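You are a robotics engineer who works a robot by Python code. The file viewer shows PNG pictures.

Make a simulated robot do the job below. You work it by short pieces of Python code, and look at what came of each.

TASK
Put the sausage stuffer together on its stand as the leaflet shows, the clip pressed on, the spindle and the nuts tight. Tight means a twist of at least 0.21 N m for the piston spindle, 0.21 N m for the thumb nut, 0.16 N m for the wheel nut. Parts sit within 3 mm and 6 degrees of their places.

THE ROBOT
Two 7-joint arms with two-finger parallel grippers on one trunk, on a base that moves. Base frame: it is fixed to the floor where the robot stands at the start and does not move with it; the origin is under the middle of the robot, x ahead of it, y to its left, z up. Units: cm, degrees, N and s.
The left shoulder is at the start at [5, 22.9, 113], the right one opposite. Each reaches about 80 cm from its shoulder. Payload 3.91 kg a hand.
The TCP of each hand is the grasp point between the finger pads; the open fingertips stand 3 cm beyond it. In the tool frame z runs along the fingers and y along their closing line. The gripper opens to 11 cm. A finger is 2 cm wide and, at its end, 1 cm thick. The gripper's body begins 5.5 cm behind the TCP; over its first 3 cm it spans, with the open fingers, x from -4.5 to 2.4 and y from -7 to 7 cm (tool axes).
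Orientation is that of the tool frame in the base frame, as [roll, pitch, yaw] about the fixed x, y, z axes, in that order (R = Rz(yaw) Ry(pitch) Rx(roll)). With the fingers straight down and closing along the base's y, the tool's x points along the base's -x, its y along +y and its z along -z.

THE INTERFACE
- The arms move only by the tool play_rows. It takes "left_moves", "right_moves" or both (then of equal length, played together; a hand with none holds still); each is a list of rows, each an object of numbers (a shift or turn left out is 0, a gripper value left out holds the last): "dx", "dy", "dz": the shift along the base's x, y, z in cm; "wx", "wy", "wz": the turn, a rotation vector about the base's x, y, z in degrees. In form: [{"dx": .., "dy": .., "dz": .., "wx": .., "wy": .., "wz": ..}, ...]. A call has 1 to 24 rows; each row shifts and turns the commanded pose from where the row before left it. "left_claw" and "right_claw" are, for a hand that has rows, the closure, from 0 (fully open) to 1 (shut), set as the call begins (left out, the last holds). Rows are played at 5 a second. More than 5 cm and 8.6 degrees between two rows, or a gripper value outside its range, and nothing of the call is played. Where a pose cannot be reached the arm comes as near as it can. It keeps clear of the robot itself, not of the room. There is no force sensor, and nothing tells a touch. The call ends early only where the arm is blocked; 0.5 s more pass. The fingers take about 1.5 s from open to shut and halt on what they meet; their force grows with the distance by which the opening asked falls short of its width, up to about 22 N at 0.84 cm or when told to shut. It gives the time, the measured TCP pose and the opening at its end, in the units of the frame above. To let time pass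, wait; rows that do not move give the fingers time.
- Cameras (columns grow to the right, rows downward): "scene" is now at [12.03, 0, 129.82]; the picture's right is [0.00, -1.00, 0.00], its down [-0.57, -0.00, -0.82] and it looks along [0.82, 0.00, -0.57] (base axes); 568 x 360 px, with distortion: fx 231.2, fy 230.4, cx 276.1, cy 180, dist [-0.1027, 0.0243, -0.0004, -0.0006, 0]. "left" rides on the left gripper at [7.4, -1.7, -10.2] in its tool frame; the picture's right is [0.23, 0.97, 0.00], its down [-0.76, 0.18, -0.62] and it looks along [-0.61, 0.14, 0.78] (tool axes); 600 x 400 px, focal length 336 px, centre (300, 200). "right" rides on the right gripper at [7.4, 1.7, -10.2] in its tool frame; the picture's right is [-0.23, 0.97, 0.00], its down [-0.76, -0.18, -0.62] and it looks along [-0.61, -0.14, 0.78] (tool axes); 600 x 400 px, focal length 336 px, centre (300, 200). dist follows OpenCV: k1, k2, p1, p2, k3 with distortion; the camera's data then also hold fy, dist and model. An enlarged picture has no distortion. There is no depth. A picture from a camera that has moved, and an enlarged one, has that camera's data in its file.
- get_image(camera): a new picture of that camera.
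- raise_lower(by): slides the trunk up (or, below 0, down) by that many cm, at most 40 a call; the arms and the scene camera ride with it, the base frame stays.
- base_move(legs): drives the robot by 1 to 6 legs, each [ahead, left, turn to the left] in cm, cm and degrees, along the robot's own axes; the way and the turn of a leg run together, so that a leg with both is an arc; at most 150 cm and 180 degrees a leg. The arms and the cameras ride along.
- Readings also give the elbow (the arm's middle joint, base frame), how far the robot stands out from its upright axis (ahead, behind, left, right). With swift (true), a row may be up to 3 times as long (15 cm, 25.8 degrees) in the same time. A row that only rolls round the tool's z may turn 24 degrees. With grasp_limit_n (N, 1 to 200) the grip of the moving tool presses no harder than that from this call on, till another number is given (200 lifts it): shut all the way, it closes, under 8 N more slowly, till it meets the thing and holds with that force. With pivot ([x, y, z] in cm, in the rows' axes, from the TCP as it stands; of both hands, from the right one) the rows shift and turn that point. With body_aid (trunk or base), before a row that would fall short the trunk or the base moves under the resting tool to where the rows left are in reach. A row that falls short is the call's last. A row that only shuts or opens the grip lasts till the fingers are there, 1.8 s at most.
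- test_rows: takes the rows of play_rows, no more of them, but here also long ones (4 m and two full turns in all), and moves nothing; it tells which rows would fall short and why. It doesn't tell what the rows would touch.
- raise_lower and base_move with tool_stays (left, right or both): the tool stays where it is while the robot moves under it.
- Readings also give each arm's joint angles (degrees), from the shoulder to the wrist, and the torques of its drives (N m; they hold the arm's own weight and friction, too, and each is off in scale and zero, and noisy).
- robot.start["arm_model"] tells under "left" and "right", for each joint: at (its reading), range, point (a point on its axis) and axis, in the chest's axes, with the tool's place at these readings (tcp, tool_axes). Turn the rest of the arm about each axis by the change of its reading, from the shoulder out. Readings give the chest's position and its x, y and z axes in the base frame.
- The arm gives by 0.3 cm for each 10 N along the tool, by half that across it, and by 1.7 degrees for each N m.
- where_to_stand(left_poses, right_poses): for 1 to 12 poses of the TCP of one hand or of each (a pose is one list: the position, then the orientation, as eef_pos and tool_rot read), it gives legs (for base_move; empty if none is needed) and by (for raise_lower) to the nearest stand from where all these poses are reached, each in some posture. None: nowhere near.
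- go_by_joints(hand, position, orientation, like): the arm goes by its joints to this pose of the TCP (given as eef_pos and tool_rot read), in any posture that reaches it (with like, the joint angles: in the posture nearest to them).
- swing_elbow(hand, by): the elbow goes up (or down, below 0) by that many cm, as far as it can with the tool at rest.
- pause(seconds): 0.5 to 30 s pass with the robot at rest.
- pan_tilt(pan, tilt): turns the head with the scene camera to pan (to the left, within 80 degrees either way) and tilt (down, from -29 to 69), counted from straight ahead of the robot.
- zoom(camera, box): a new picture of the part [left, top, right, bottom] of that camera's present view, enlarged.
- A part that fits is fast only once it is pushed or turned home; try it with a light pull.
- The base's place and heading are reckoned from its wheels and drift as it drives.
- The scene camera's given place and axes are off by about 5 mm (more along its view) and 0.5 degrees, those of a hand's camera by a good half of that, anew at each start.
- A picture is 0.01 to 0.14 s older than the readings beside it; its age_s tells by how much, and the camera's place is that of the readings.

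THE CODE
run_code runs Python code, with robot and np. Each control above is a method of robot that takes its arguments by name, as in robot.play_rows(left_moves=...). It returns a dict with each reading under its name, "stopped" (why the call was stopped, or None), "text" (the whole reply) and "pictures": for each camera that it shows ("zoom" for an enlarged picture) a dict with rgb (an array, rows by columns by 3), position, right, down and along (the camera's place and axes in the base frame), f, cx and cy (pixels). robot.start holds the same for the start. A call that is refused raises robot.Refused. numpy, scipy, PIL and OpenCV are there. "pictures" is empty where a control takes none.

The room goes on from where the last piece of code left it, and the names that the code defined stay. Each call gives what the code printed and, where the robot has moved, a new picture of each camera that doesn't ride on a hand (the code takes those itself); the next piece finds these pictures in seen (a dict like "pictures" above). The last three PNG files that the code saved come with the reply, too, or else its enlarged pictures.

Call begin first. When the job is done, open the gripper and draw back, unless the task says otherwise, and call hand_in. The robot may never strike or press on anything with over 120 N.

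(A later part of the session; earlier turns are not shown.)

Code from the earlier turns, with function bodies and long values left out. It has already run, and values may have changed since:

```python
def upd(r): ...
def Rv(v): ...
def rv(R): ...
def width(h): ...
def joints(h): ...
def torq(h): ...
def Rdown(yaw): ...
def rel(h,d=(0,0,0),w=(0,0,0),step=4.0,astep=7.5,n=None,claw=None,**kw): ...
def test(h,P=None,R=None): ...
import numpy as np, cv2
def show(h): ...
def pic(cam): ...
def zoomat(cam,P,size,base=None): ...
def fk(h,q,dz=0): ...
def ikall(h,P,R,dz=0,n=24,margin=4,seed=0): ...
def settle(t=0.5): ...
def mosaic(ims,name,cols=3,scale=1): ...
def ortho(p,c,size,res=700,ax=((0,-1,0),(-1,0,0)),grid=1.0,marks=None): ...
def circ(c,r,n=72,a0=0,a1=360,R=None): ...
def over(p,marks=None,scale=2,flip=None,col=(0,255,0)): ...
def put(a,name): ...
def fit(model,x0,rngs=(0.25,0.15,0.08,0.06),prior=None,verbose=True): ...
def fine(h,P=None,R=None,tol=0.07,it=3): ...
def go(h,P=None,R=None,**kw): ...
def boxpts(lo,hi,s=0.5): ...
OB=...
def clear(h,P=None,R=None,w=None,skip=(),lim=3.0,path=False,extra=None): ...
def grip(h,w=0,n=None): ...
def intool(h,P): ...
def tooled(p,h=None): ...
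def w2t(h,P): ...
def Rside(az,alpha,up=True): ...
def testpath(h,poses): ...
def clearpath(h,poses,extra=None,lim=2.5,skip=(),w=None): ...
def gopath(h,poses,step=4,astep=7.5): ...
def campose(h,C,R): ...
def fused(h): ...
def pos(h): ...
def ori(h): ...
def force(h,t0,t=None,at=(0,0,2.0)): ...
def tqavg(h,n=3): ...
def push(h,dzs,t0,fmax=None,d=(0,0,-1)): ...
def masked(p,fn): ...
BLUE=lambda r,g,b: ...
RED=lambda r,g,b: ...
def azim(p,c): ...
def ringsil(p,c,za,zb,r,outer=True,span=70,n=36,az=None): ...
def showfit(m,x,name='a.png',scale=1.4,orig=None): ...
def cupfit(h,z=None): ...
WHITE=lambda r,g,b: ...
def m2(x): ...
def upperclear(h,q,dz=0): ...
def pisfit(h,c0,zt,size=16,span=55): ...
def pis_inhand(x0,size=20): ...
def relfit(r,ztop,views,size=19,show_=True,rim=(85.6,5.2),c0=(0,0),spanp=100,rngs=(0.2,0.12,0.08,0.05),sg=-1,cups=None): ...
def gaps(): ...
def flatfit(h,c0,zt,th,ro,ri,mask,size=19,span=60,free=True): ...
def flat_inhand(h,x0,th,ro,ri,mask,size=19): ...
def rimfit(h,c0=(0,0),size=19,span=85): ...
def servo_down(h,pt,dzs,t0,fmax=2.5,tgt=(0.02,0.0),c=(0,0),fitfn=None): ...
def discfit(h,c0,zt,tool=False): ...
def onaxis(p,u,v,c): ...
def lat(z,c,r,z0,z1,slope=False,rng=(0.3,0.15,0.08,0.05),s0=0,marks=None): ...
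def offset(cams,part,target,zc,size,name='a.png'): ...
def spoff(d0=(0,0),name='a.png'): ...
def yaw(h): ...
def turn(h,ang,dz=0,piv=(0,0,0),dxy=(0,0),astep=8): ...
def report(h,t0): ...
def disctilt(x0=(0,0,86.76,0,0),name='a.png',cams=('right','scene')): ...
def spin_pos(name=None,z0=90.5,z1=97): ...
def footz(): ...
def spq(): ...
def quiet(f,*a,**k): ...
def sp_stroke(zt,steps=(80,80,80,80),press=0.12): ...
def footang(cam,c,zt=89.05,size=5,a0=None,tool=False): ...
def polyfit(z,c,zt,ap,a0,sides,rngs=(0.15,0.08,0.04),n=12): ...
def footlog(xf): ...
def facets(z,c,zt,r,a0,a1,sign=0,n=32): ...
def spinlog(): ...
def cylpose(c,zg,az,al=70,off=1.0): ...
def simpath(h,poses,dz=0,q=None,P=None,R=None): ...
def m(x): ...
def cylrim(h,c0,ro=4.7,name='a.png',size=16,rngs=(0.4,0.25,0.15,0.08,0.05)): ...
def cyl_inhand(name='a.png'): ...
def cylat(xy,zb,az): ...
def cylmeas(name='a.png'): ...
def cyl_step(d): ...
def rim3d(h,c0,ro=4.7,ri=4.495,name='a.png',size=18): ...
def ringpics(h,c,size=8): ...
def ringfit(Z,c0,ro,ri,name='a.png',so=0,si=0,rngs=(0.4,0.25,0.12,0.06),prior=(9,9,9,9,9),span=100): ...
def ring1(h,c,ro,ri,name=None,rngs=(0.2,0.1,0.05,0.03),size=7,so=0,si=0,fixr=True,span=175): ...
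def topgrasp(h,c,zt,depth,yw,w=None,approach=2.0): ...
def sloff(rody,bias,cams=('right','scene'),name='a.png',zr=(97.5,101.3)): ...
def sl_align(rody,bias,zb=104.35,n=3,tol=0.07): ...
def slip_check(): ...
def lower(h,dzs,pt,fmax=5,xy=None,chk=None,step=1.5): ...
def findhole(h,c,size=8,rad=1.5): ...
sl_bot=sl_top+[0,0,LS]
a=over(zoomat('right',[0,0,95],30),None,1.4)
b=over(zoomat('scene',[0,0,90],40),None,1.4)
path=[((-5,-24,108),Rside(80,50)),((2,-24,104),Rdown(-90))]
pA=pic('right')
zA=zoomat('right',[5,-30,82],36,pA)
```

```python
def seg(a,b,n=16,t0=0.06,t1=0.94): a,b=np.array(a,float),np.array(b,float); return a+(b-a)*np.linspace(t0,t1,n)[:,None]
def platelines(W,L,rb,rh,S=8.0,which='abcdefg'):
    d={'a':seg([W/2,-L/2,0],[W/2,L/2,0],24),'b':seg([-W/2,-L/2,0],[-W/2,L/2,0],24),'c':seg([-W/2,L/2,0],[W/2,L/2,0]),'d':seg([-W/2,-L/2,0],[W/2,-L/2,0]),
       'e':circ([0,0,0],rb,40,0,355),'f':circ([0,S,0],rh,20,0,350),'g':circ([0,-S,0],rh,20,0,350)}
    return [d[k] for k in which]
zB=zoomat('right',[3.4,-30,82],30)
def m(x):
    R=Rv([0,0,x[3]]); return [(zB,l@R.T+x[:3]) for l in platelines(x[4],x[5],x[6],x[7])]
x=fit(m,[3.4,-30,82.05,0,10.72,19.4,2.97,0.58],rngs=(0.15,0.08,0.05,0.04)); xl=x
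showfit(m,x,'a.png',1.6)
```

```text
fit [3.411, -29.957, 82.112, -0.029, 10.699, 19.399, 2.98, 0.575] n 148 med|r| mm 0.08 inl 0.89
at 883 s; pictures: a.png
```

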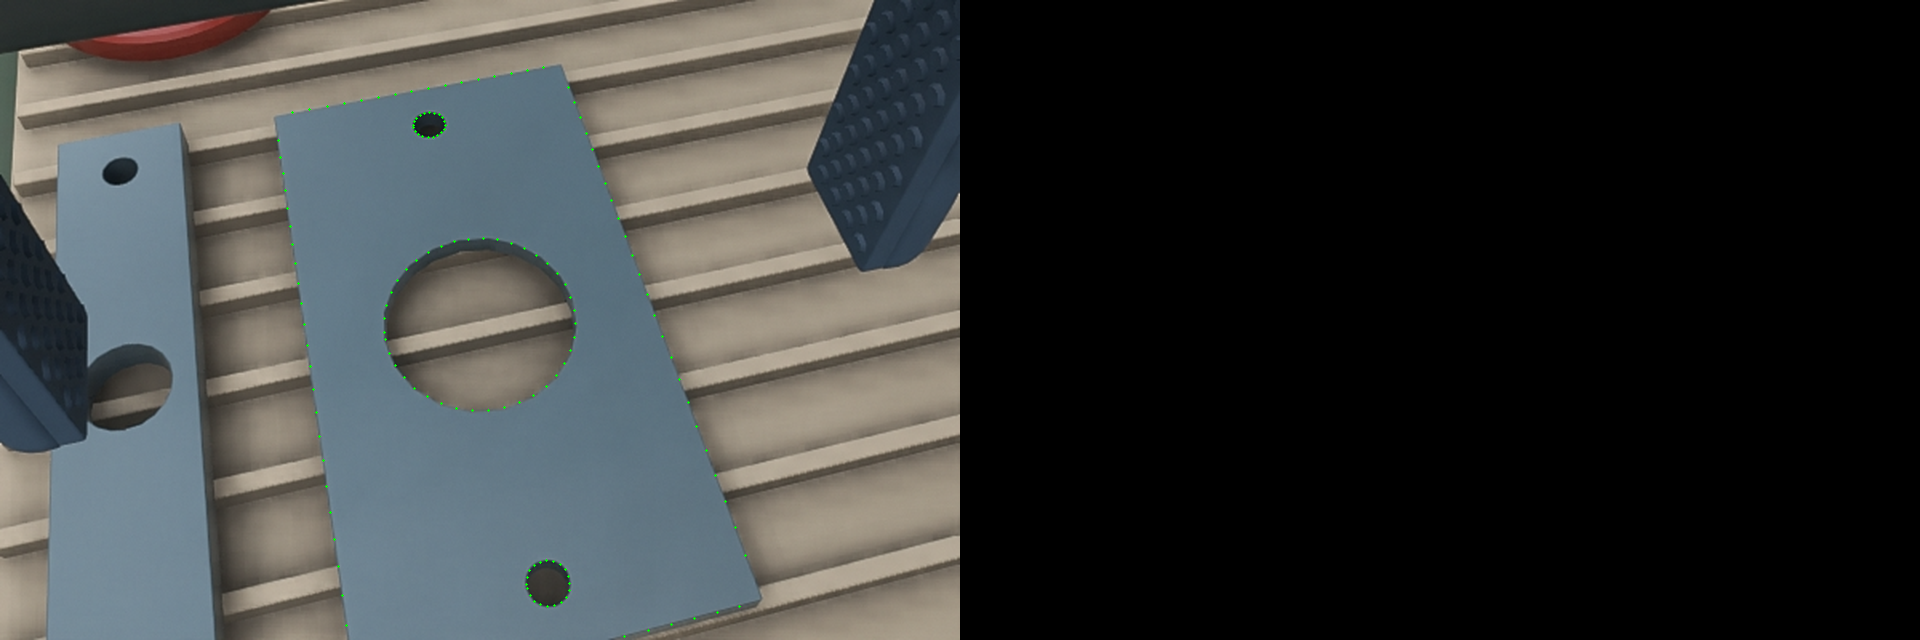

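```python
OB['lid']=('box',[-1.95,-39.66,81.3],[8.77,-20.25,82.1]); OB['bar']=('box',[11.9,-39.7,81.3],[16.2,-20.2,82.7])
def lidfit_own(c,yaw0=0,name='a.png',rngs=(0.25,0.12,0.06,0.04),tilt=False):
    z=zoomat('right',c,19)
    def m(x):
        R=Rv([0,0,x[3]])@Rv([x[4],x[5],0])
        L=[seg([s*5.35,y0,0],[s*5.35,y1,0],12,0,1) for s in(1,-1) for y0,y1 in((1.3,4.6),)]+[seg([s*5.35,y0,0],[s*5.35,y1,0],6,0,1) for s in(1,-1) for y0,y1 in((-4.5,-2.5),)]+[circ([0,0,0],2.98,48,0,355)]
        return [(z,l@R.T+x[:3]) for l in L]
    x=fit(m,np.r_[c,yaw0,0,0],rngs=rngs,prior=[9,9,9,9]+([9,9] if tilt else [0.01,0.01]))
    if name: showfit(m,x,name,1.6)
    return x
R=Rdown(-90); P=np.array([xl[0],xl[1],86.2])-R[:,1]*0.06
print(clear('right',P,R,path=True),clear('right',P-[0,0,1.8],R))
go('right',P+[0,0,3],R); go('right',P,R,step=1.5); fine('right',P,R); show('right')
x=lidfit_own(xl[:3]); print(intool('right',x[:3]))
```

```text
{'fingers-lid': 1.1, 'fingers-bar': 2.1, 'fingers-mat': 2.0} {'fingers-table': 1.35, 'fingers-mat': 0.2, 'fingers-lid': 0.1, 'fingers-bar': 2.03}
right P [  3.22 -29.96  86.1 ] rot(vs down) [  0.03  -0.1  -89.99] w 11.03 j [  83.1   50.3 -112.5   88.8  -94.5   62.1  -49.7] tq [12.99  1.66  6.44 -1.55 -0.19  0.01 -0.09] elbow [-18.09 -45.33 119.48] chest [-44.16  -0.01 122.69]
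fit [3.567, -29.794, 82.075, -0.196, -0.0, 0.0] n 88 med|r| mm 0.09 inl 0.92
[0.17 0.34 4.02]
at 890 s; pictures: scene, a.png
```

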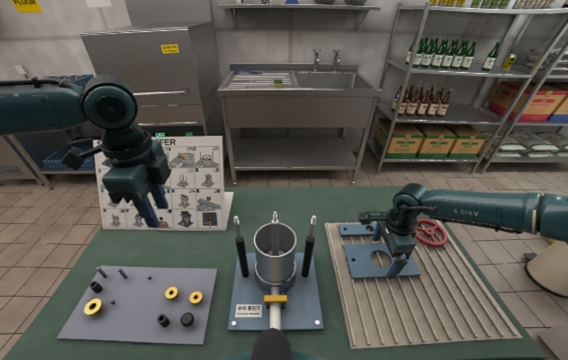

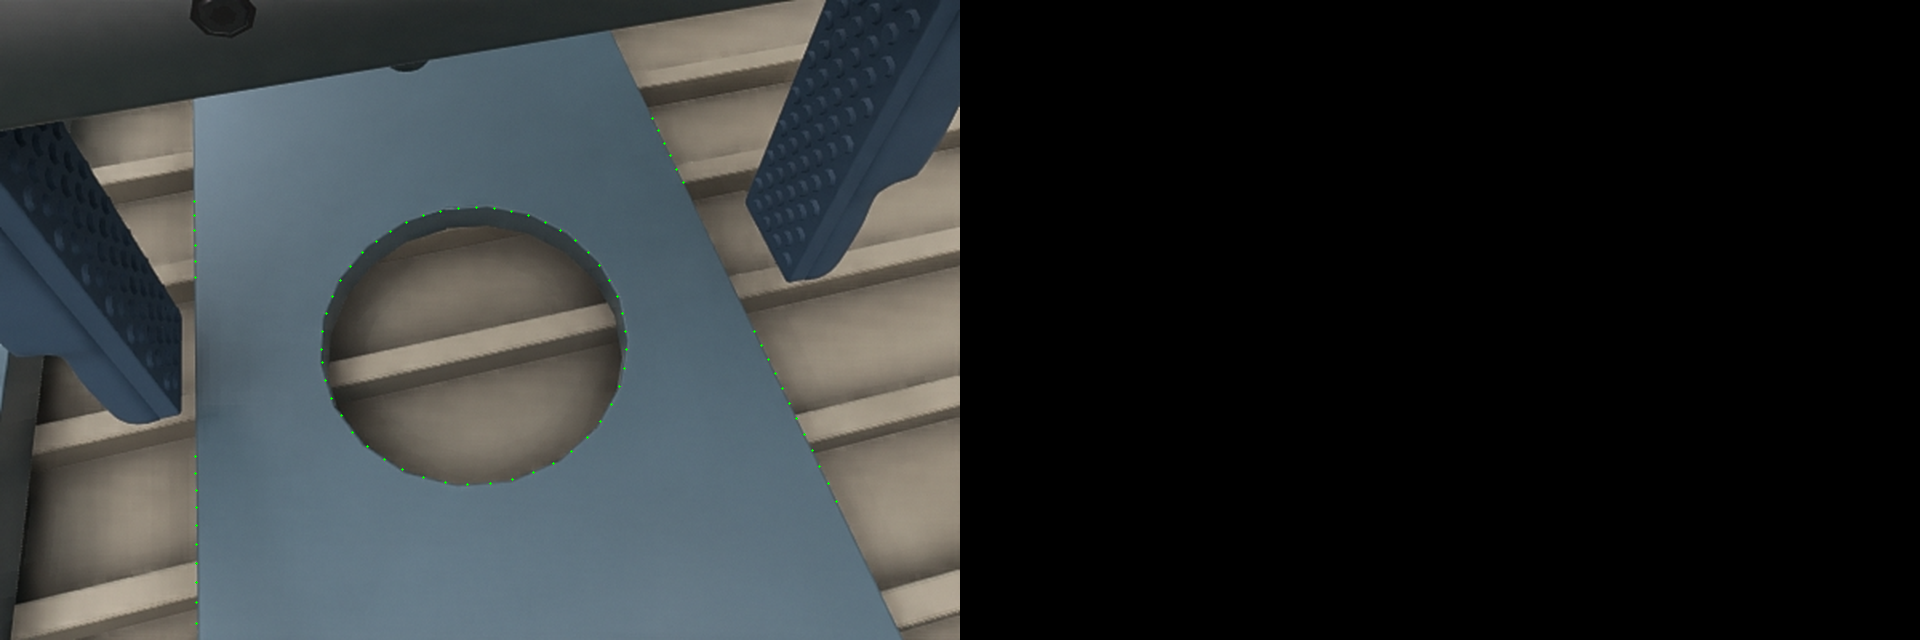

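```python
z=zoomat('right',x[:3],19); q=tooled(z)
def m(y): return [(q,seg([-0.9,y[0],3],[0.9,y[0],3],10)),(q,seg([-0.9,y[1],3],[0.9,y[1],3],10))]
yf=fit(m,[5.56,-5.44],rngs=(0.2,0.1,0.05)); print(yf,yf.mean(),yf[0]-yf[1])
put(over(z,[w2t('right',k[1]) for k in m(yf)],1.6),'a.png')
```

```text
fit [5.648, -5.571] n 20 med|r| mm 0.02 inl 1.00
[ 5.65 -5.57] 0.0382098536684623 11.219346558383196
at 890 s; pictures: a.png
```

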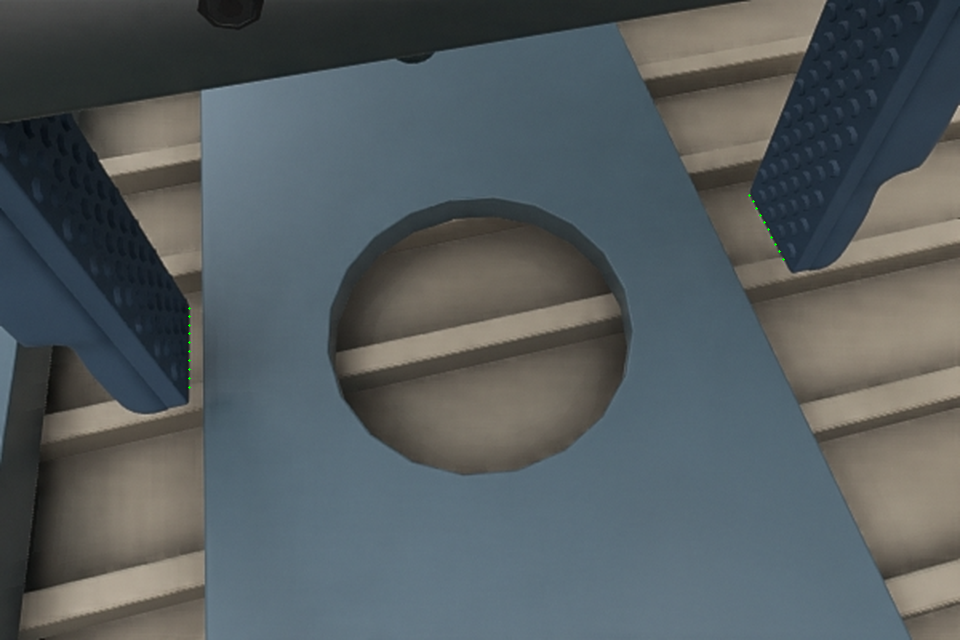

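```python
def lid_servo(zt,x,n=4,tol=0.05,name=None):
    for i in range(n):
        x=quiet(lidfit_own,x[:3],x[3],name); T=intool('right',x[:3]); e=T-[0,0.04,zt]
        print('in tool',T,'yaw err %.2f'%(x[3]-(yaw('right')+90)),'tq',torq('right')[:4])
        if abs(e[1])<tol and abs(e[0])<0.12 and abs(e[2])<0.12: break
        rel('right',ori('right')@e*[0.9,0.9,1],step=0.4); settle()
    return x
x=lid_servo(3.22,x,n=6)
t0r=tqavg('right')
for dz in (0.4,):
    p0=pos('right'); rel('right',[0,0,-dz],step=0.2); settle(); x=quiet(lidfit_own,x[:3],x[3],'a.png'); print(pos('right')-p0,intool('right',x[:3]),force('right',t0r).round(1))
```

```text
in tool [0.17 0.34 4.02] yaw err -0.18 tq [12.99  1.66  6.44 -1.55]
in tool [0.05 0.03 3.23] yaw err -0.28 tq [13.6   2.05  6.18 -1.3 ]
[-0.07 -0.05 -0.42] [0.08 0.03 2.88] [-0.   0.5 -0.1 -0.1  0.   0. ]
at 893 s; pictures: scene, a.png
```

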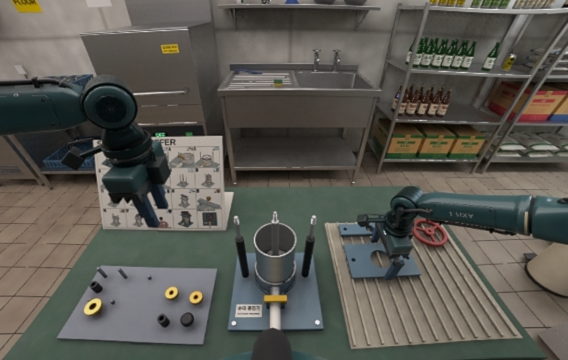

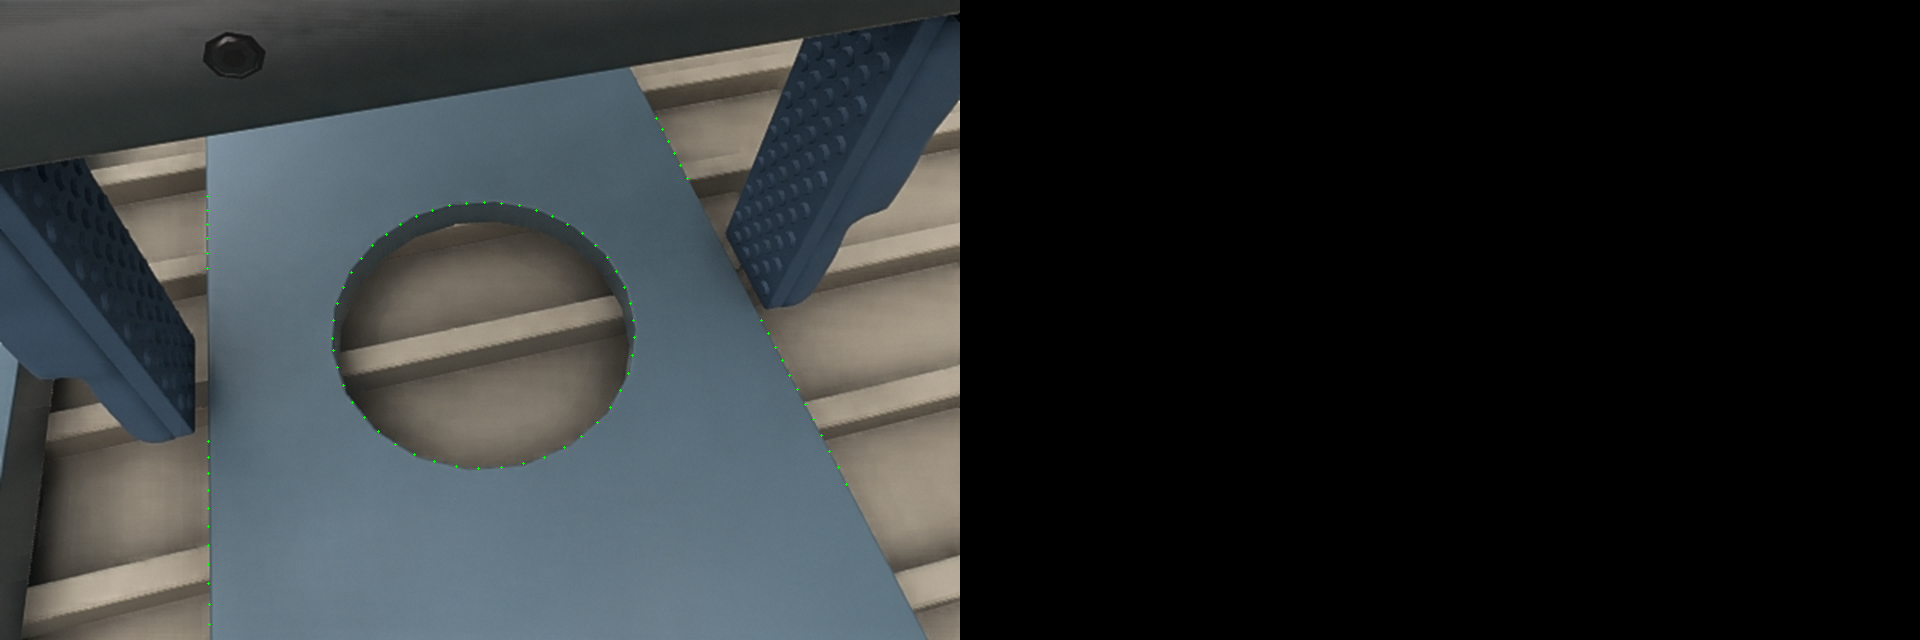

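```python
for dz in (0.3,0.2,0.15,0.12):
    p0=pos('right'); rel('right',[0,0,-dz],step=0.2); settle(); x=quiet(lidfit_own,x[:3],x[3],'a.png'); F=force('right',t0r); T=intool('right',x[:3]); print(pos('right')-p0,T,F.round(1))
    if F[2]<-1.8 or T[2]<2.12: break
```

```text
[ 0.13  0.21 -0.3 ] [-0.02  0.02  2.49] [ 0.1  0.4 -0.1 -0.1  0.   0. ]
[ 0.04  0.   -0.1 ] [-0.03 -0.04  2.38] [ 1.2  0.   0.1 -0.   0.1  0. ]
[ 0.03 -0.07 -0.31] [ 0.02 -0.03  2.13] [ 0.   0.1  0.2  0.  -0.   0. ]
[ 0.01  0.01 -0.02] [ 0.   -0.04  2.12] [-0.2  0.5 -2.1 -0.  -0.1  0. ]
at 897 s; pictures: scene, a.png
```

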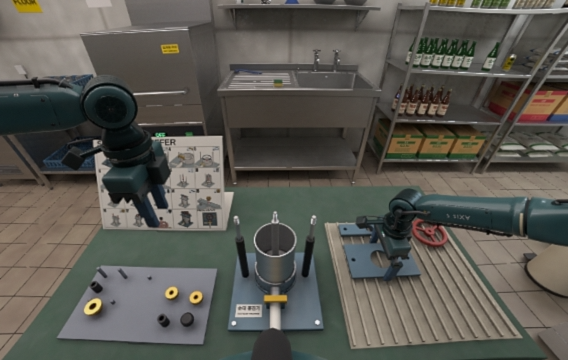

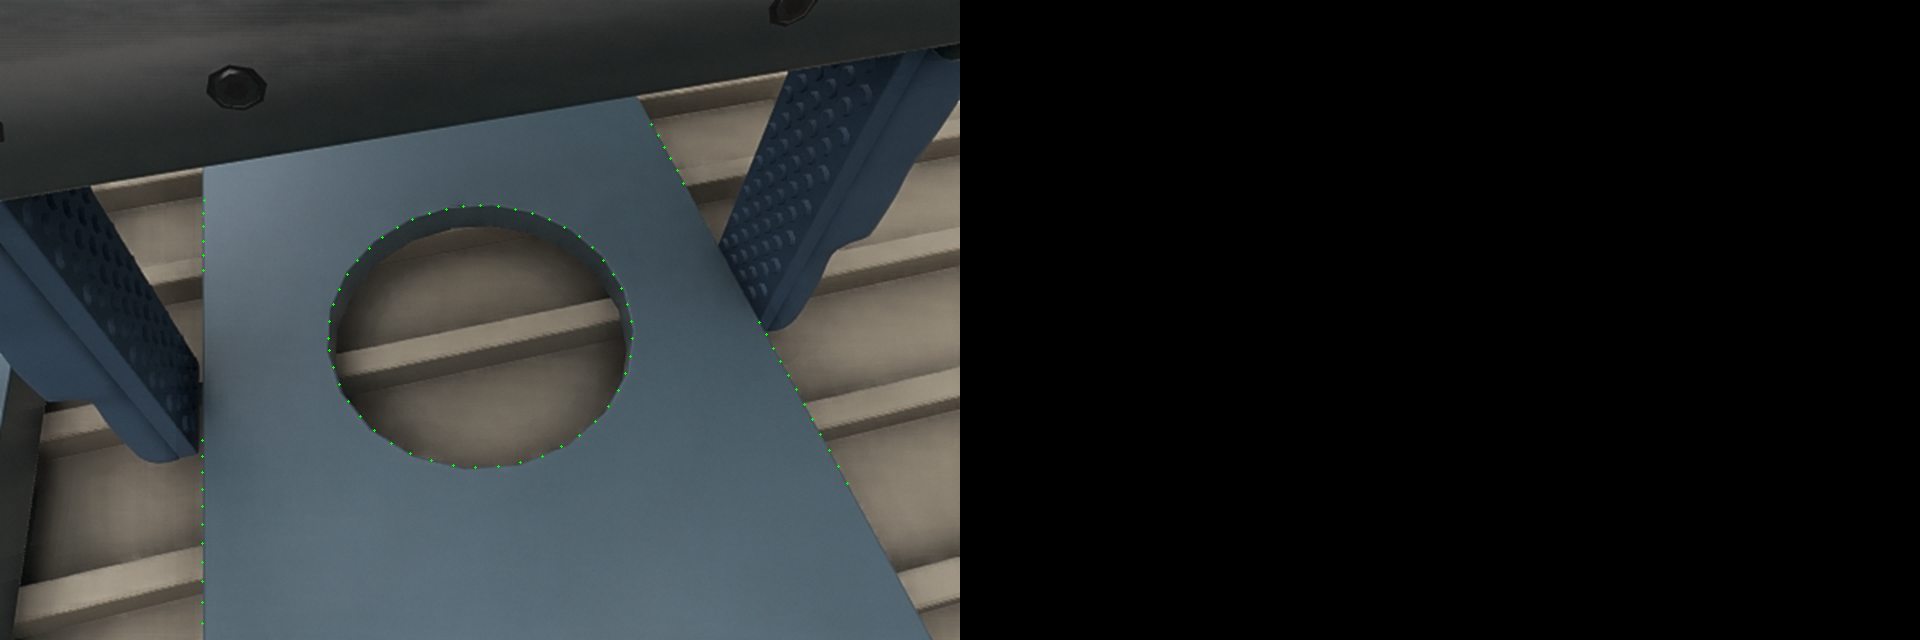

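```python
rel('right',[0,0,0.07]); print(grip('right',0,200)); settle()
x=lidfit_own(x[:3],x[3],None,tilt=True); print(intool('right',x[:3]))
t0r=tqavg('right')
rel('right',[0,0,1.2],step=0.3); settle(); print(force('right',t0r).round(2))
x=lidfit_own(w2t('right',[0,0.04,2.15])[0],x[3],'a.png',tilt=True); print(intool('right',x[:3]),width('right'))
robot.pause(seconds=2); settle()
x=lidfit_own(x[:3],x[3],None,tilt=True); print(intool('right',x[:3]),width('right'))
```

```text
10.77
fit [3.684, -29.771, 82.042, -0.238, -0.271, 0.48] n 89 med|r| mm 0.08 inl 0.93
[0.   0.07 2.13]
[ 0.79  0.17  3.28 -0.04  0.19  0.01]
fit [3.703, -29.81, 83.191, -0.237, -0.068, 0.362] n 89 med|r| mm 0.08 inl 0.96
[-0.    0.07  2.13] 10.77
fit [3.693, -29.799, 83.192, -0.21, -0.121, 0.305] n 89 med|r| mm 0.08 inl 0.96
[0.   0.07 2.13] 10.77
at 905 s; pictures: scene, a.png
```

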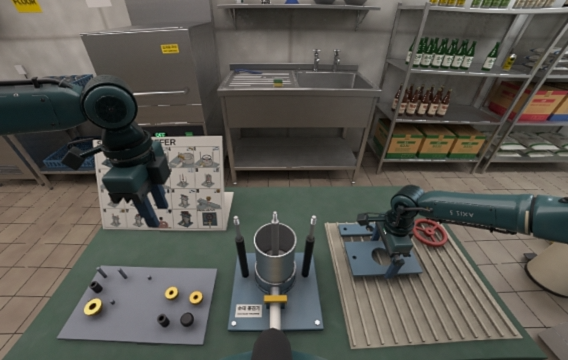

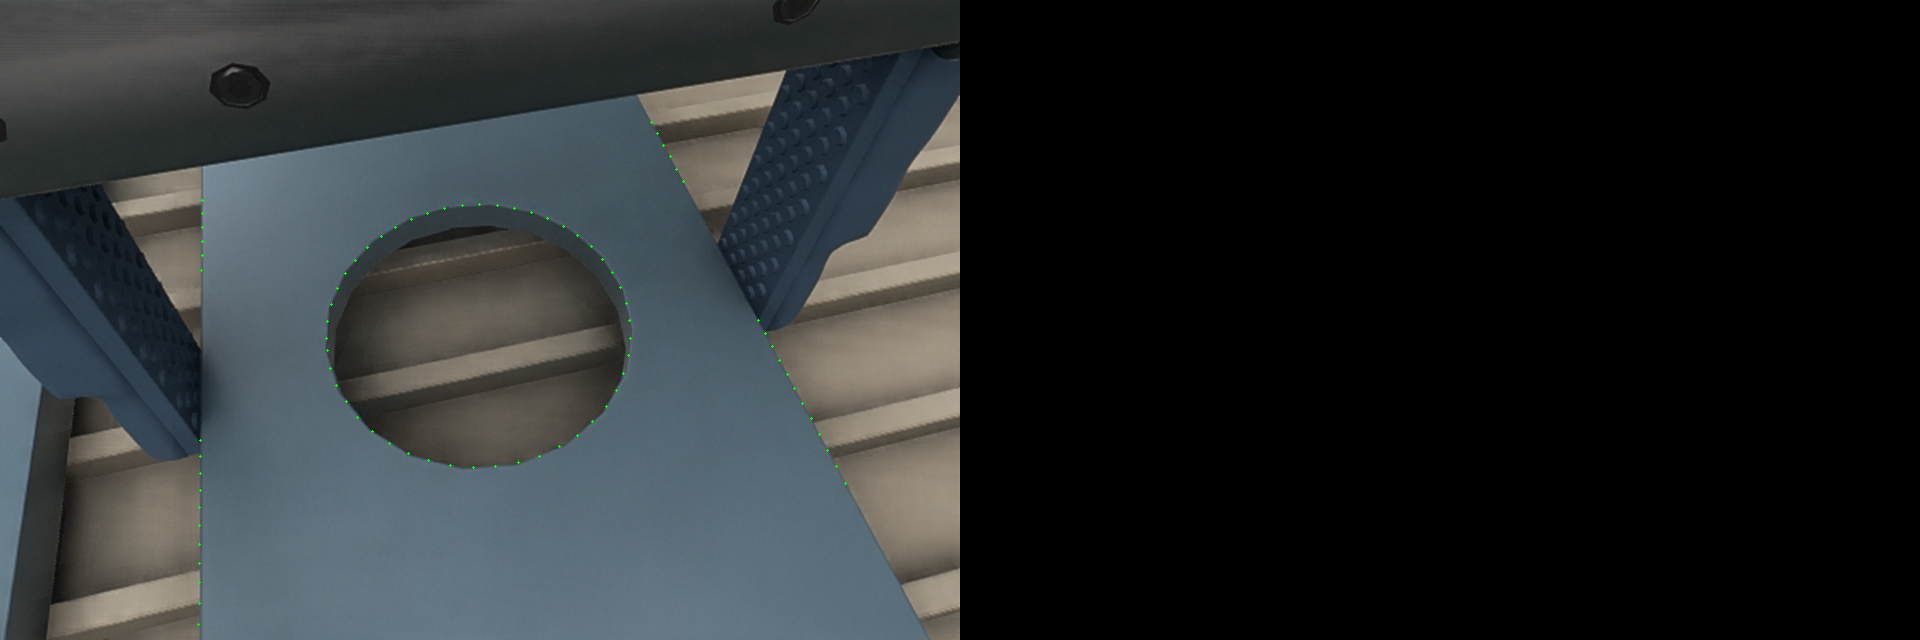

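```python
lid_top=np.array([0,0.07,2.13]); TL=0.85
lidload=boxpts([-9.7,-5.35,2.13],[9.7,5.35,3.0],0.5)
OB.pop('lid')
Rl=Rside(-80,22,False); Pl=campose('left',[-5,32,117],Rl); print(Pl,clear('left',Pl,Rl,11,path=True),test('left',Pl,Rl)); simpath('left',[(Pl,Rl)])
R=Rdown(-90)
path=[((3,-30,100),R),((1,-24,110.5),R),((0,0,110.5),R),((0,0,100),R)]
print(clearpath('right',path[:3],extra=lidload),testpath('right',path)); simpath('right',path)
```

```text
[ -1.47  21.78 110.31] {} every row is in reach
  q [ 117.   63. -112.  113.  114.  -69.  -35.] err 0.00 margin 31 elbow [-24.  50. 129.] {}
{'fingers-mat': 2.33, 'fingers-bar': 2.11, 'load-mat': 2.33, 'load-spindle': 2.1} every row is in reach
  q [  98.   56. -107.   98.  -87.   79.  -49.] err 0.00 margin 36 elbow [-21. -48. 125.] {}
  q [ 108.   52. -101.  104.  -78.   91.  -39.] err 0.00 margin 24 elbow [-19. -46. 129.] {}
  q [106.  14. -98.  90. -74.  86. -15.] err 0.00 margin 29 elbow [-10. -28. 131.] {}
  q [  97.   13. -105.   91.  -84.   77.  -13.] err 0.00 margin 36 elbow [ -9. -28. 126.] {}
at 905 s; pictures: scene
```

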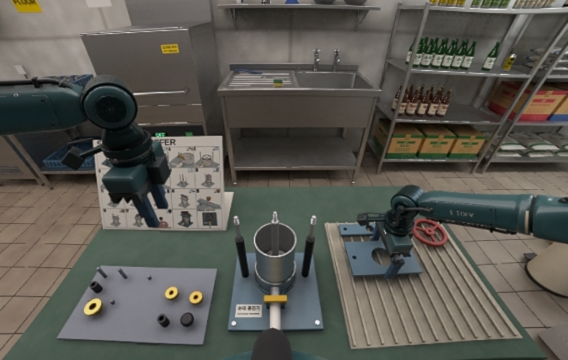

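```python
go('left',Pl,Rl); grip('left',11)
gopath('right',path[:3],step=3); x=lidfit_own(w2t('right',lid_top)[0],0,None,tilt=True); print(intool('right',x[:3]))
go('right',(-0.1,0,107.9),R,step=1); show('right')
def platepose(top):
    return w2t('right',top)[0], ori('right')@Rdown(-90).T
C,Rp=platepose(lid_top)
mk=[l@Rp.T+C for l in platelines(10.7,19.4,2.98,0.575)]+[circ([0,s*8,103.85],0.4,12) for s in(1,-1)]
mosaic([over(zoomat(c,[0,0,104],30),mk,1.5) for c in('scene','left')],'a.png',2)
put(over(pic('right'),mk,1.4),'b.png')
```

```text
fit [0.047, -0.203, 108.405, 0.172, -0.637, 0.552] n 89 med|r| mm 0.06 inl 0.99
[-0.02  0.08  2.16]
right P [ -0.19   0.23 107.84] rot(vs down) [  0.56  -0.07 -90.01] w 10.77 j [104.   13.8 -99.5  91.7 -76.8  83.2 -14.2] tq [16.41  2.17  7.97 -3.26 -0.21  0.03 -0.09] elbow [ -9.62 -28.59 129.86] chest [-44.08   0.17 122.69]
at 915 s; pictures: scene, a.png, b.png
```

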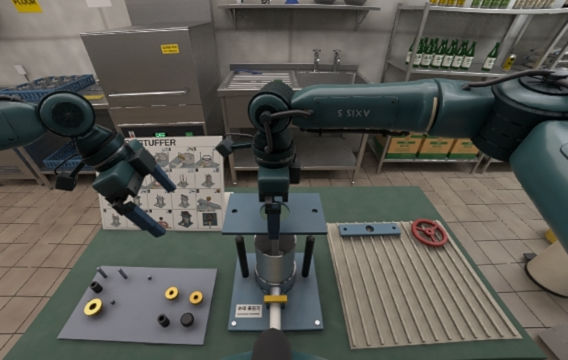

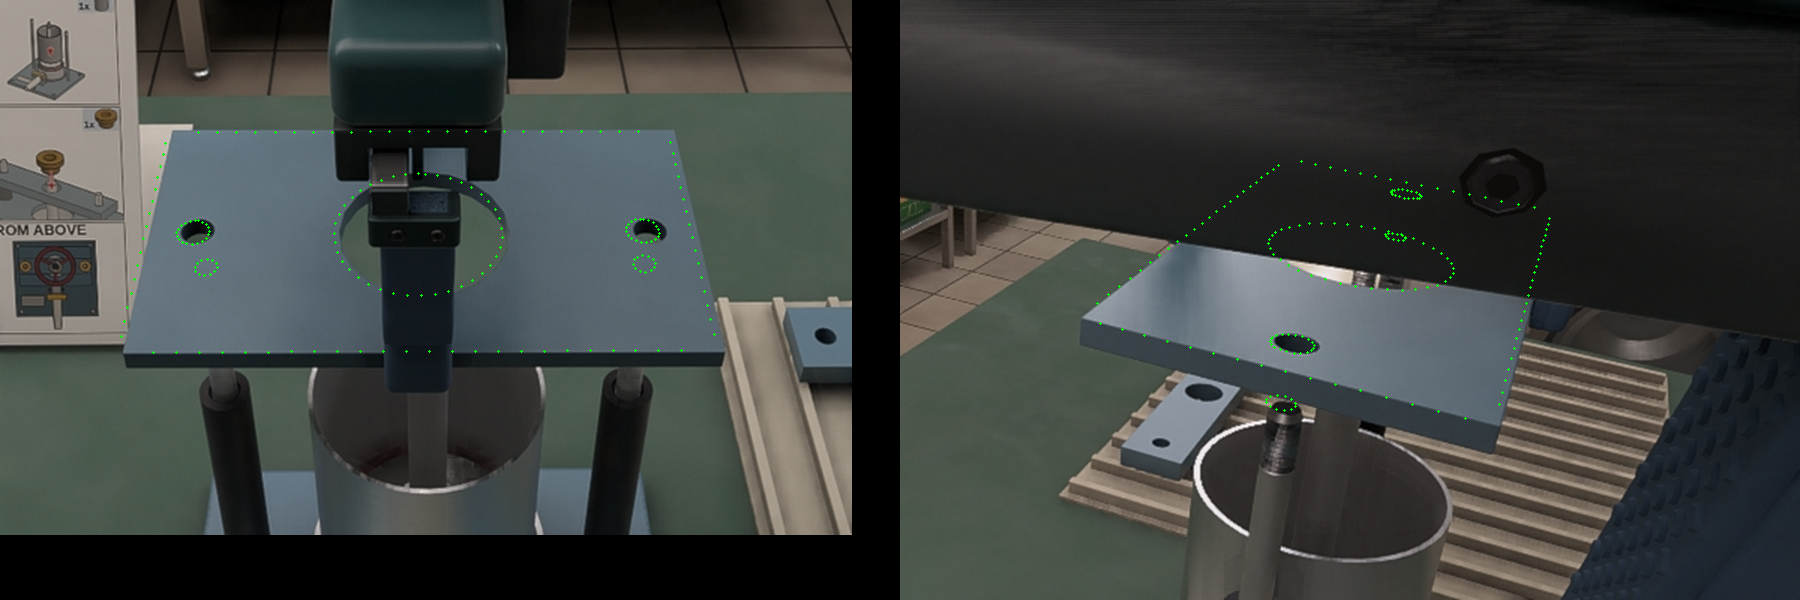

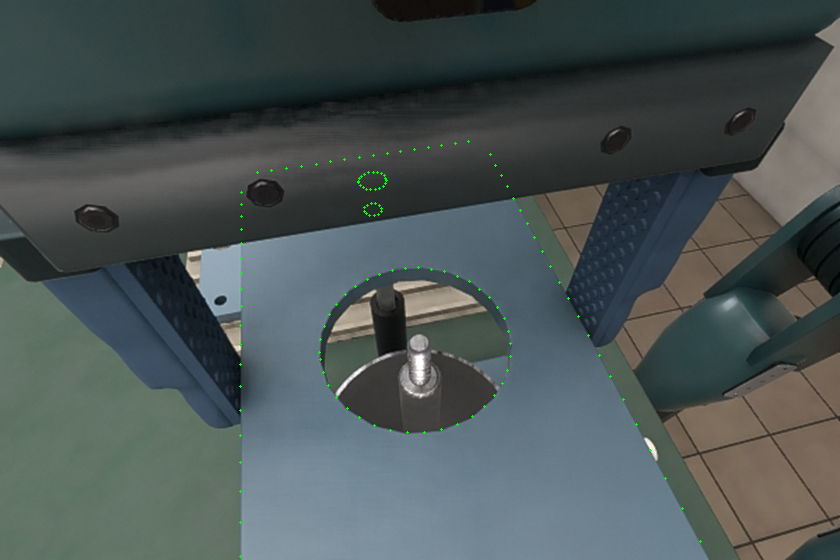

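```python
Rl=Rside(-80,34,False); Pl=campose('left',[-5,33,117],Rl); print(Pl,clear('left',Pl,Rl,11,path=True)); go('left',Pl,Rl)
def plate_meas(top,W,L,rb,zrodL=(98,101.3),zown=(97.2,98.2),name='a.png',own=True,zs=(88,95),rh=0.575,dy0=-0.15):
    C,Rp=platepose(top); ims=[]
    # scene: y
    z=zoomat('scene',[0,0,C[2]-3],30)
    def m(x):
        R=Rv([0,0,x[3]])@Rp; Ls=[seg([s*W/2,y0,0],[s*W/2,y1,0],12,0,1) for s in(1,-1) for y0,y1 in((4,9.3),(-9.3,-5))]+platelines(W,L,rb,rh,which='cdfg')
        return [(z,l@R.T+C+[x[0],x[1],x[2]]) for l in Ls]
    xs=fit(m,[0,dy0,0,0],rngs=(0.25,0.12,0.08),verbose=False); mk=[k[1] for k in m(xs)]; R=Rv([0,0,xs[3]])@Rp; ds=[]
    for s in(1,-1):
        b=lat(z,(0,8*s),1.0,zs[0],zs[1],marks=mk,rng=(0.2,0.1,0.05)); H=C+xs[:3]+R@[0,8*s,0]; ds.append(b[0]@H[:2]-b[1])
    ims.append(over(z,mk,1.3)); dy=np.mean(ds)/0.97
    print('scene: fit',xs,'hole-sleeve',np.round(ds,3),'dy %.3f'%dy,'yaw %.2f'%(xs[3]+rv(Rp)[2]))
    # left: x of the near hole
    z=zoomat('left',[0,6,C[2]-1.5],20)
    def m(x):
        R=Rv([0,0,x[3]])@Rp; Ls=[seg([s*W/2,2,0],[s*W/2,9.3,0],12,0,1) for s in(1,-1)]+platelines(W,L,rb,rh,which='cf')
        return [(z,l@R.T+C+[x[0],x[1],x[2]]) for l in Ls]
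    xl=fit(m,[0,dy0,0,0],rngs=(0.25,0.12,0.06,0.04),verbose=False,prior=[9,0.5,0.5,9]); mk=[k[1] for k in m(xl)]; R=Rv([0,0,xl[3]])@Rp
    b=lat(z,(0,8),0.48,zrodL[0],zrodL[1],marks=mk,rng=(0.2,0.1,0.05)); H=C+xl[:3]+R@[0,8,0]; dl=b[0]@H[:2]-b[1]; dxL=(dl-b[0][1]*dy)/b[0][0]
    ims.append(over(z,mk,1.3)); print('left: fit',xl,'rod r %.2f q %.2f'%b[3:],'dxL %.3f'%dxL,'yaw %.2f'%(xl[3]+rv(Rp)[2]))
    dxR=None
    if own:
        z=zoomat('right',[0,-8,96],12); mk=[]
        b=lat(z,(0,-8),1.0,zown[0],zown[1],marks=mk,rng=(0.3,0.15,0.06)); H=C+Rp@[0,-8,0]; dr=b[0]@H[:2]-b[1]; dxR=(dr-b[0][1]*dy)/b[0][0]
        ims.append(over(z,mk,1.3)); print('own: r %.2f q %.2f'%b[3:],'dxR %.3f'%dxR)
    if name: mosaic(ims,name,2)
    print('C',C,'rot',rv(Rp))
    return dy,dxL,dxR
dy,dxL,dxR=plate_meas(lid_top,10.7,19.4,2.98,zown=(93,96.3))
```

```text
[ -1.27  21.64 112.68] {}
scene: fit [-0.16 -0.2   0.18 -0.14] hole-sleeve [ 0.04 -0.03] dy 0.001 yaw -0.16
left: fit [-0.12  0.23  0.08 -0.  ] rod r 0.50 q 0.88 dxL 0.015 yaw -0.03
own: r 0.99 q 1.00 dxR 0.084
C [ -0.1    0.22 105.71] rot [ 0.31 -0.41 -0.02]
at 916 s; pictures: scene, a.png
```

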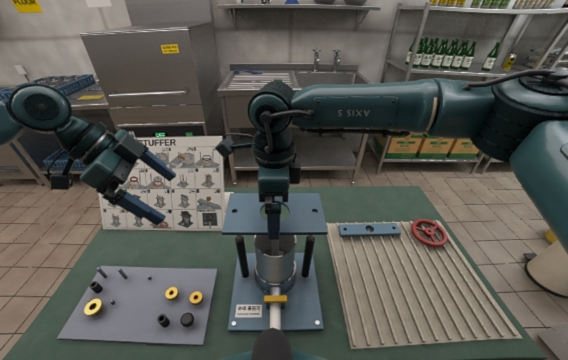

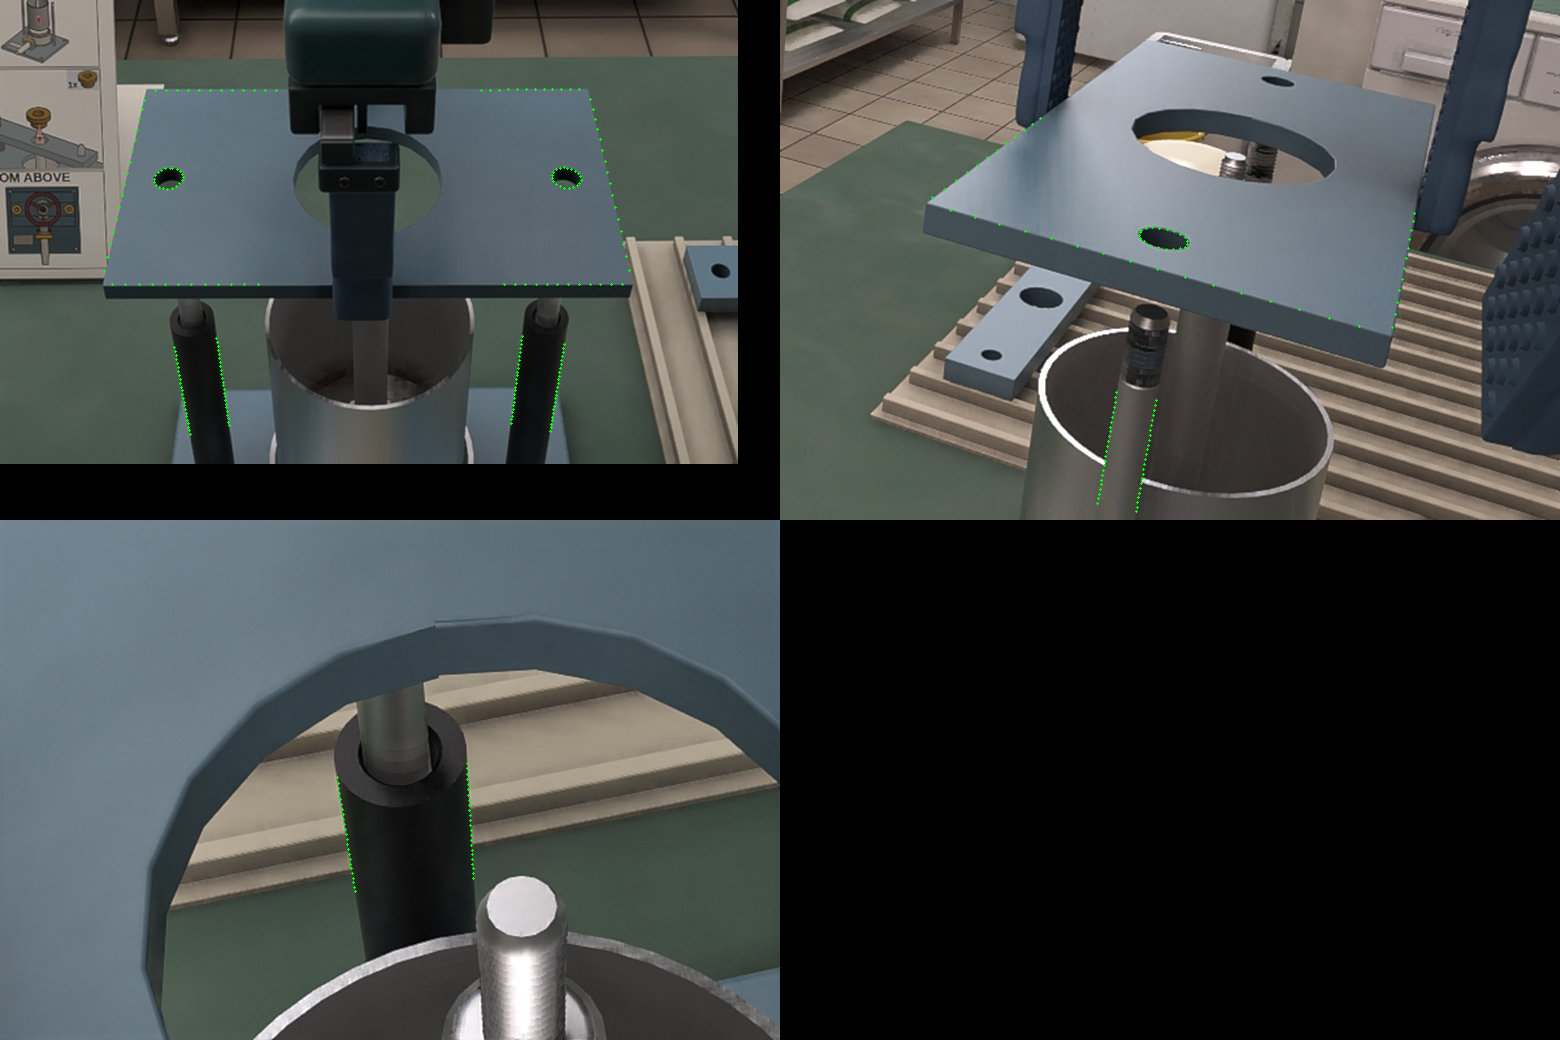

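```python
rel('right',[0,0,-0.75],step=0.3); settle()
for i in range(3):
    dy,dxL,dxR=plate_meas(lid_top,10.7,19.4,2.98,zown=(93,96.3),dy0=-0.2)
    dx=(dxL*2+dxR-0.07)/3
    if np.hypot(dx,dy)<0.07: break
    rel('right',[-dx,-dy,0]); settle()
```

```text
scene: fit [-0.2  -0.2   0.16 -0.15] hole-sleeve [-0.05 -0.12] dy -0.086 yaw -0.11
left: fit [-0.17  0.23  0.08 -0.05] rod r 0.50 q 0.83 dxL -0.010 yaw -0.00
own: r 1.00 q 1.00 dxR 0.059
C [ -0.08   0.14 104.93] rot [ 0.33 -0.43  0.05]
scene: fit [-0.2  -0.21  0.16 -0.15] hole-sleeve [-0.04 -0.12] dy -0.082 yaw -0.10
left: fit [-0.16  0.21  0.07 -0.03] rod r 0.50 q 0.83 dxL -0.014 yaw 0.03
own: r 1.00 q 1.00 dxR 0.056
C [ -0.08   0.15 104.93] rot [ 0.33 -0.43  0.06]
scene: fit [-0.18 -0.17  0.05 -0.11] hole-sleeve [0.09 0.05] dy 0.071 yaw -0.08
left: fit [-0.17  0.31 -0.   -0.02] rod r 0.50 q 0.88 dxL 0.035 yaw 0.02
own: r 0.99 q 1.00 dxR 0.118
C [ -0.03   0.27 105.1 ] rot [ 0.37 -0.41  0.04]
at 920 s; pictures: scene, a.png
```

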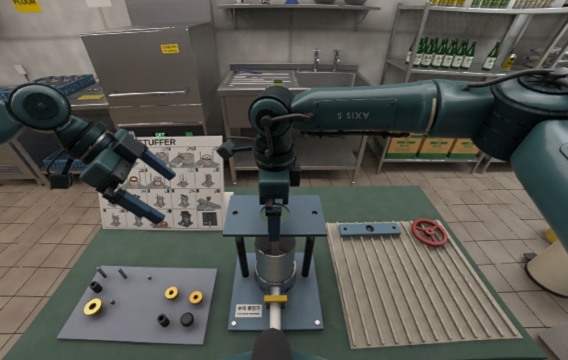

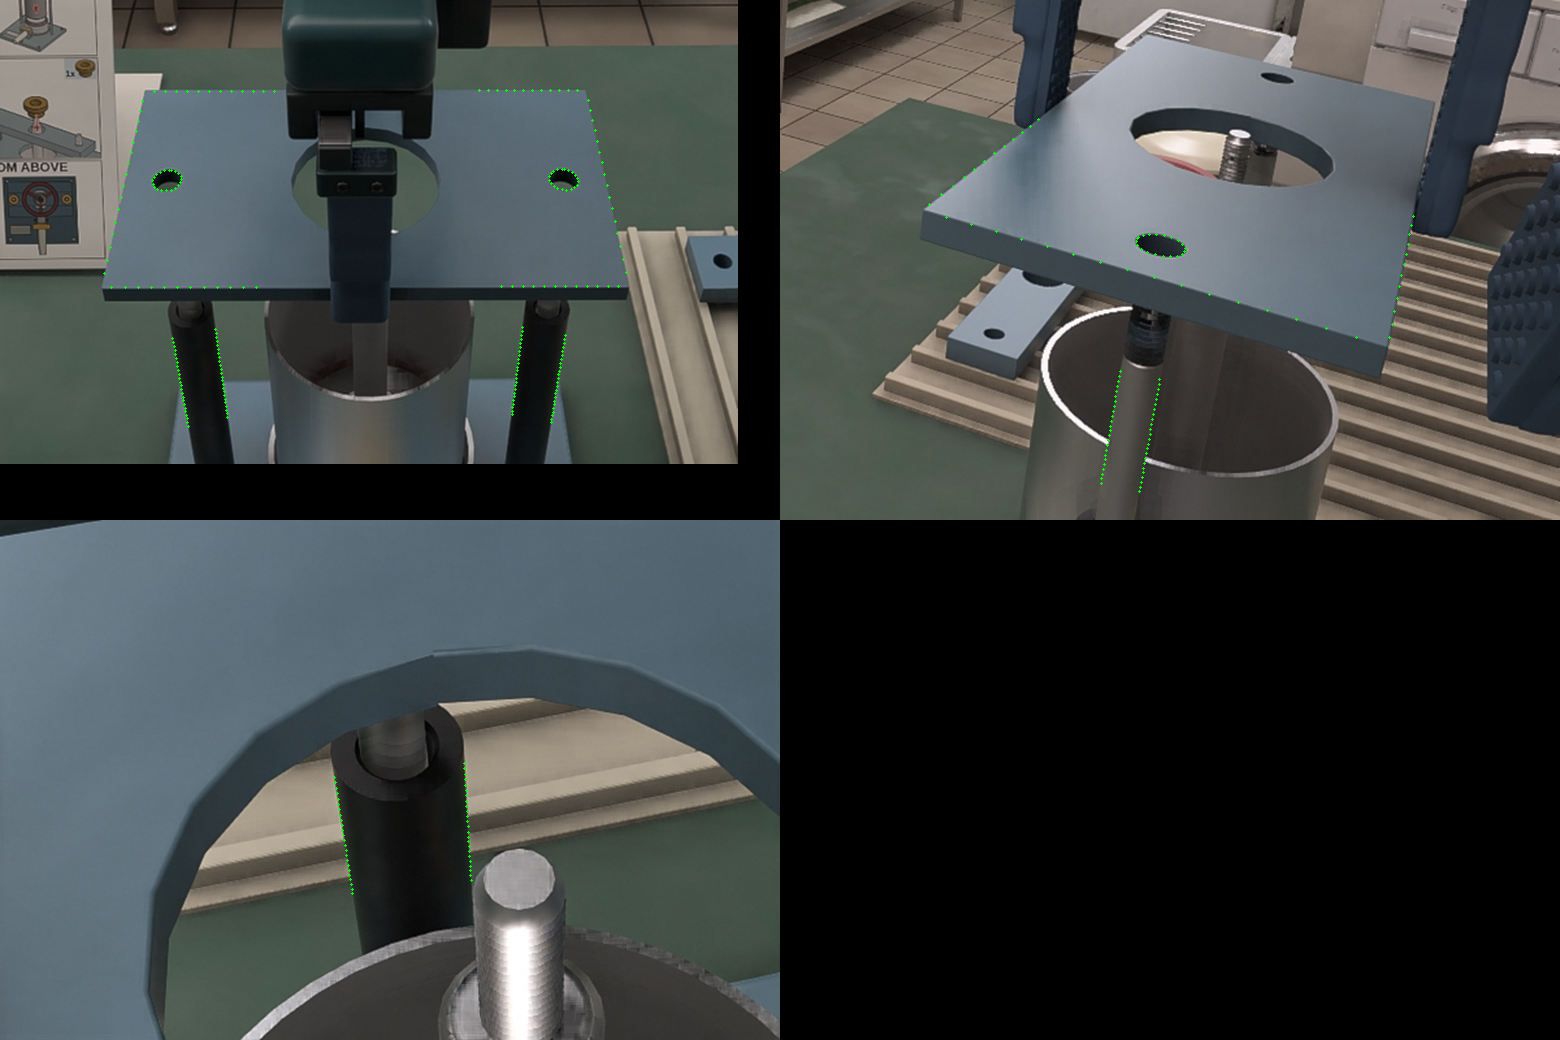

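```python
def lid_chk():
    x=quiet(lidfit_own,w2t('right',lid_top)[0],0,None,tilt=True); r=rv(ori('right')@Rdown(-90).T)
    return (intool('right',x[:3])-lid_top).round(2),(x[4:6]-r[:2]).round(1)
print(lid_chk())
XY=(-0.06,0.21)
t0r=tqavg('right')
for k in range(6):
    p0=pos('right'); c=np.clip((np.array(XY)-w2t('right',lid_top)[0][:2])*0.6,-0.1,0.1)
    rel('right',[c[0],c[1],-0.3],step=0.3); settle(); F=force('right',t0r); ch=lid_chk()
    print(w2t('right',lid_top)[0],F.round(2),ch)
    if F[2]<-2.5 or abs(ch[1][0]+0.7)>1.5: break
mosaic([over(zoomat(c,[0,0,103],30),None,1.5) for c in('scene','left')],'a.png',2)
```

```text
(array([-0.01, -0.  ,  0.03]), array([-0.6,  0.1]))
[ -0.16   0.23 104.74] [-0.05  0.28  0.16 -0.06 -0.02 -0.  ] (array([-0.01, -0.  ,  0.03]), array([-0.5,  0.1]))
[ -0.02   0.2  104.37] [-0.67  0.35  0.21 -0.08 -0.16 -0.02] (array([-0.02, -0.01,  0.04]), array([-0.4,  0.2]))
[  0.06   0.3  104.06] [-1.01 -0.11  0.04  0.23 -0.19 -0.01] (array([-0.02, -0.01,  0.04]), array([-0.5,  0.3]))
[ -0.02   0.22 103.71] [-0.33  0.48 -0.14 -0.11 -0.07 -0.03] (array([-0.02, -0.01,  0.04]), array([-0.4,  0.3]))
[ -0.14   0.2  103.34] [-2.58 -0.19 -0.08 -0.    0.03  0.  ] (array([-0.01, -0.01,  0.04]), array([-0.6,  0.4]))
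[ -0.14   0.17 103.17] [-3.26 -0.33 -0.94 -0.03 -0.11 -0.04] (array([-0.01, -0.  ,  0.04]), array([-0.6,  0.4]))
at 929 s; pictures: scene, a.png
```

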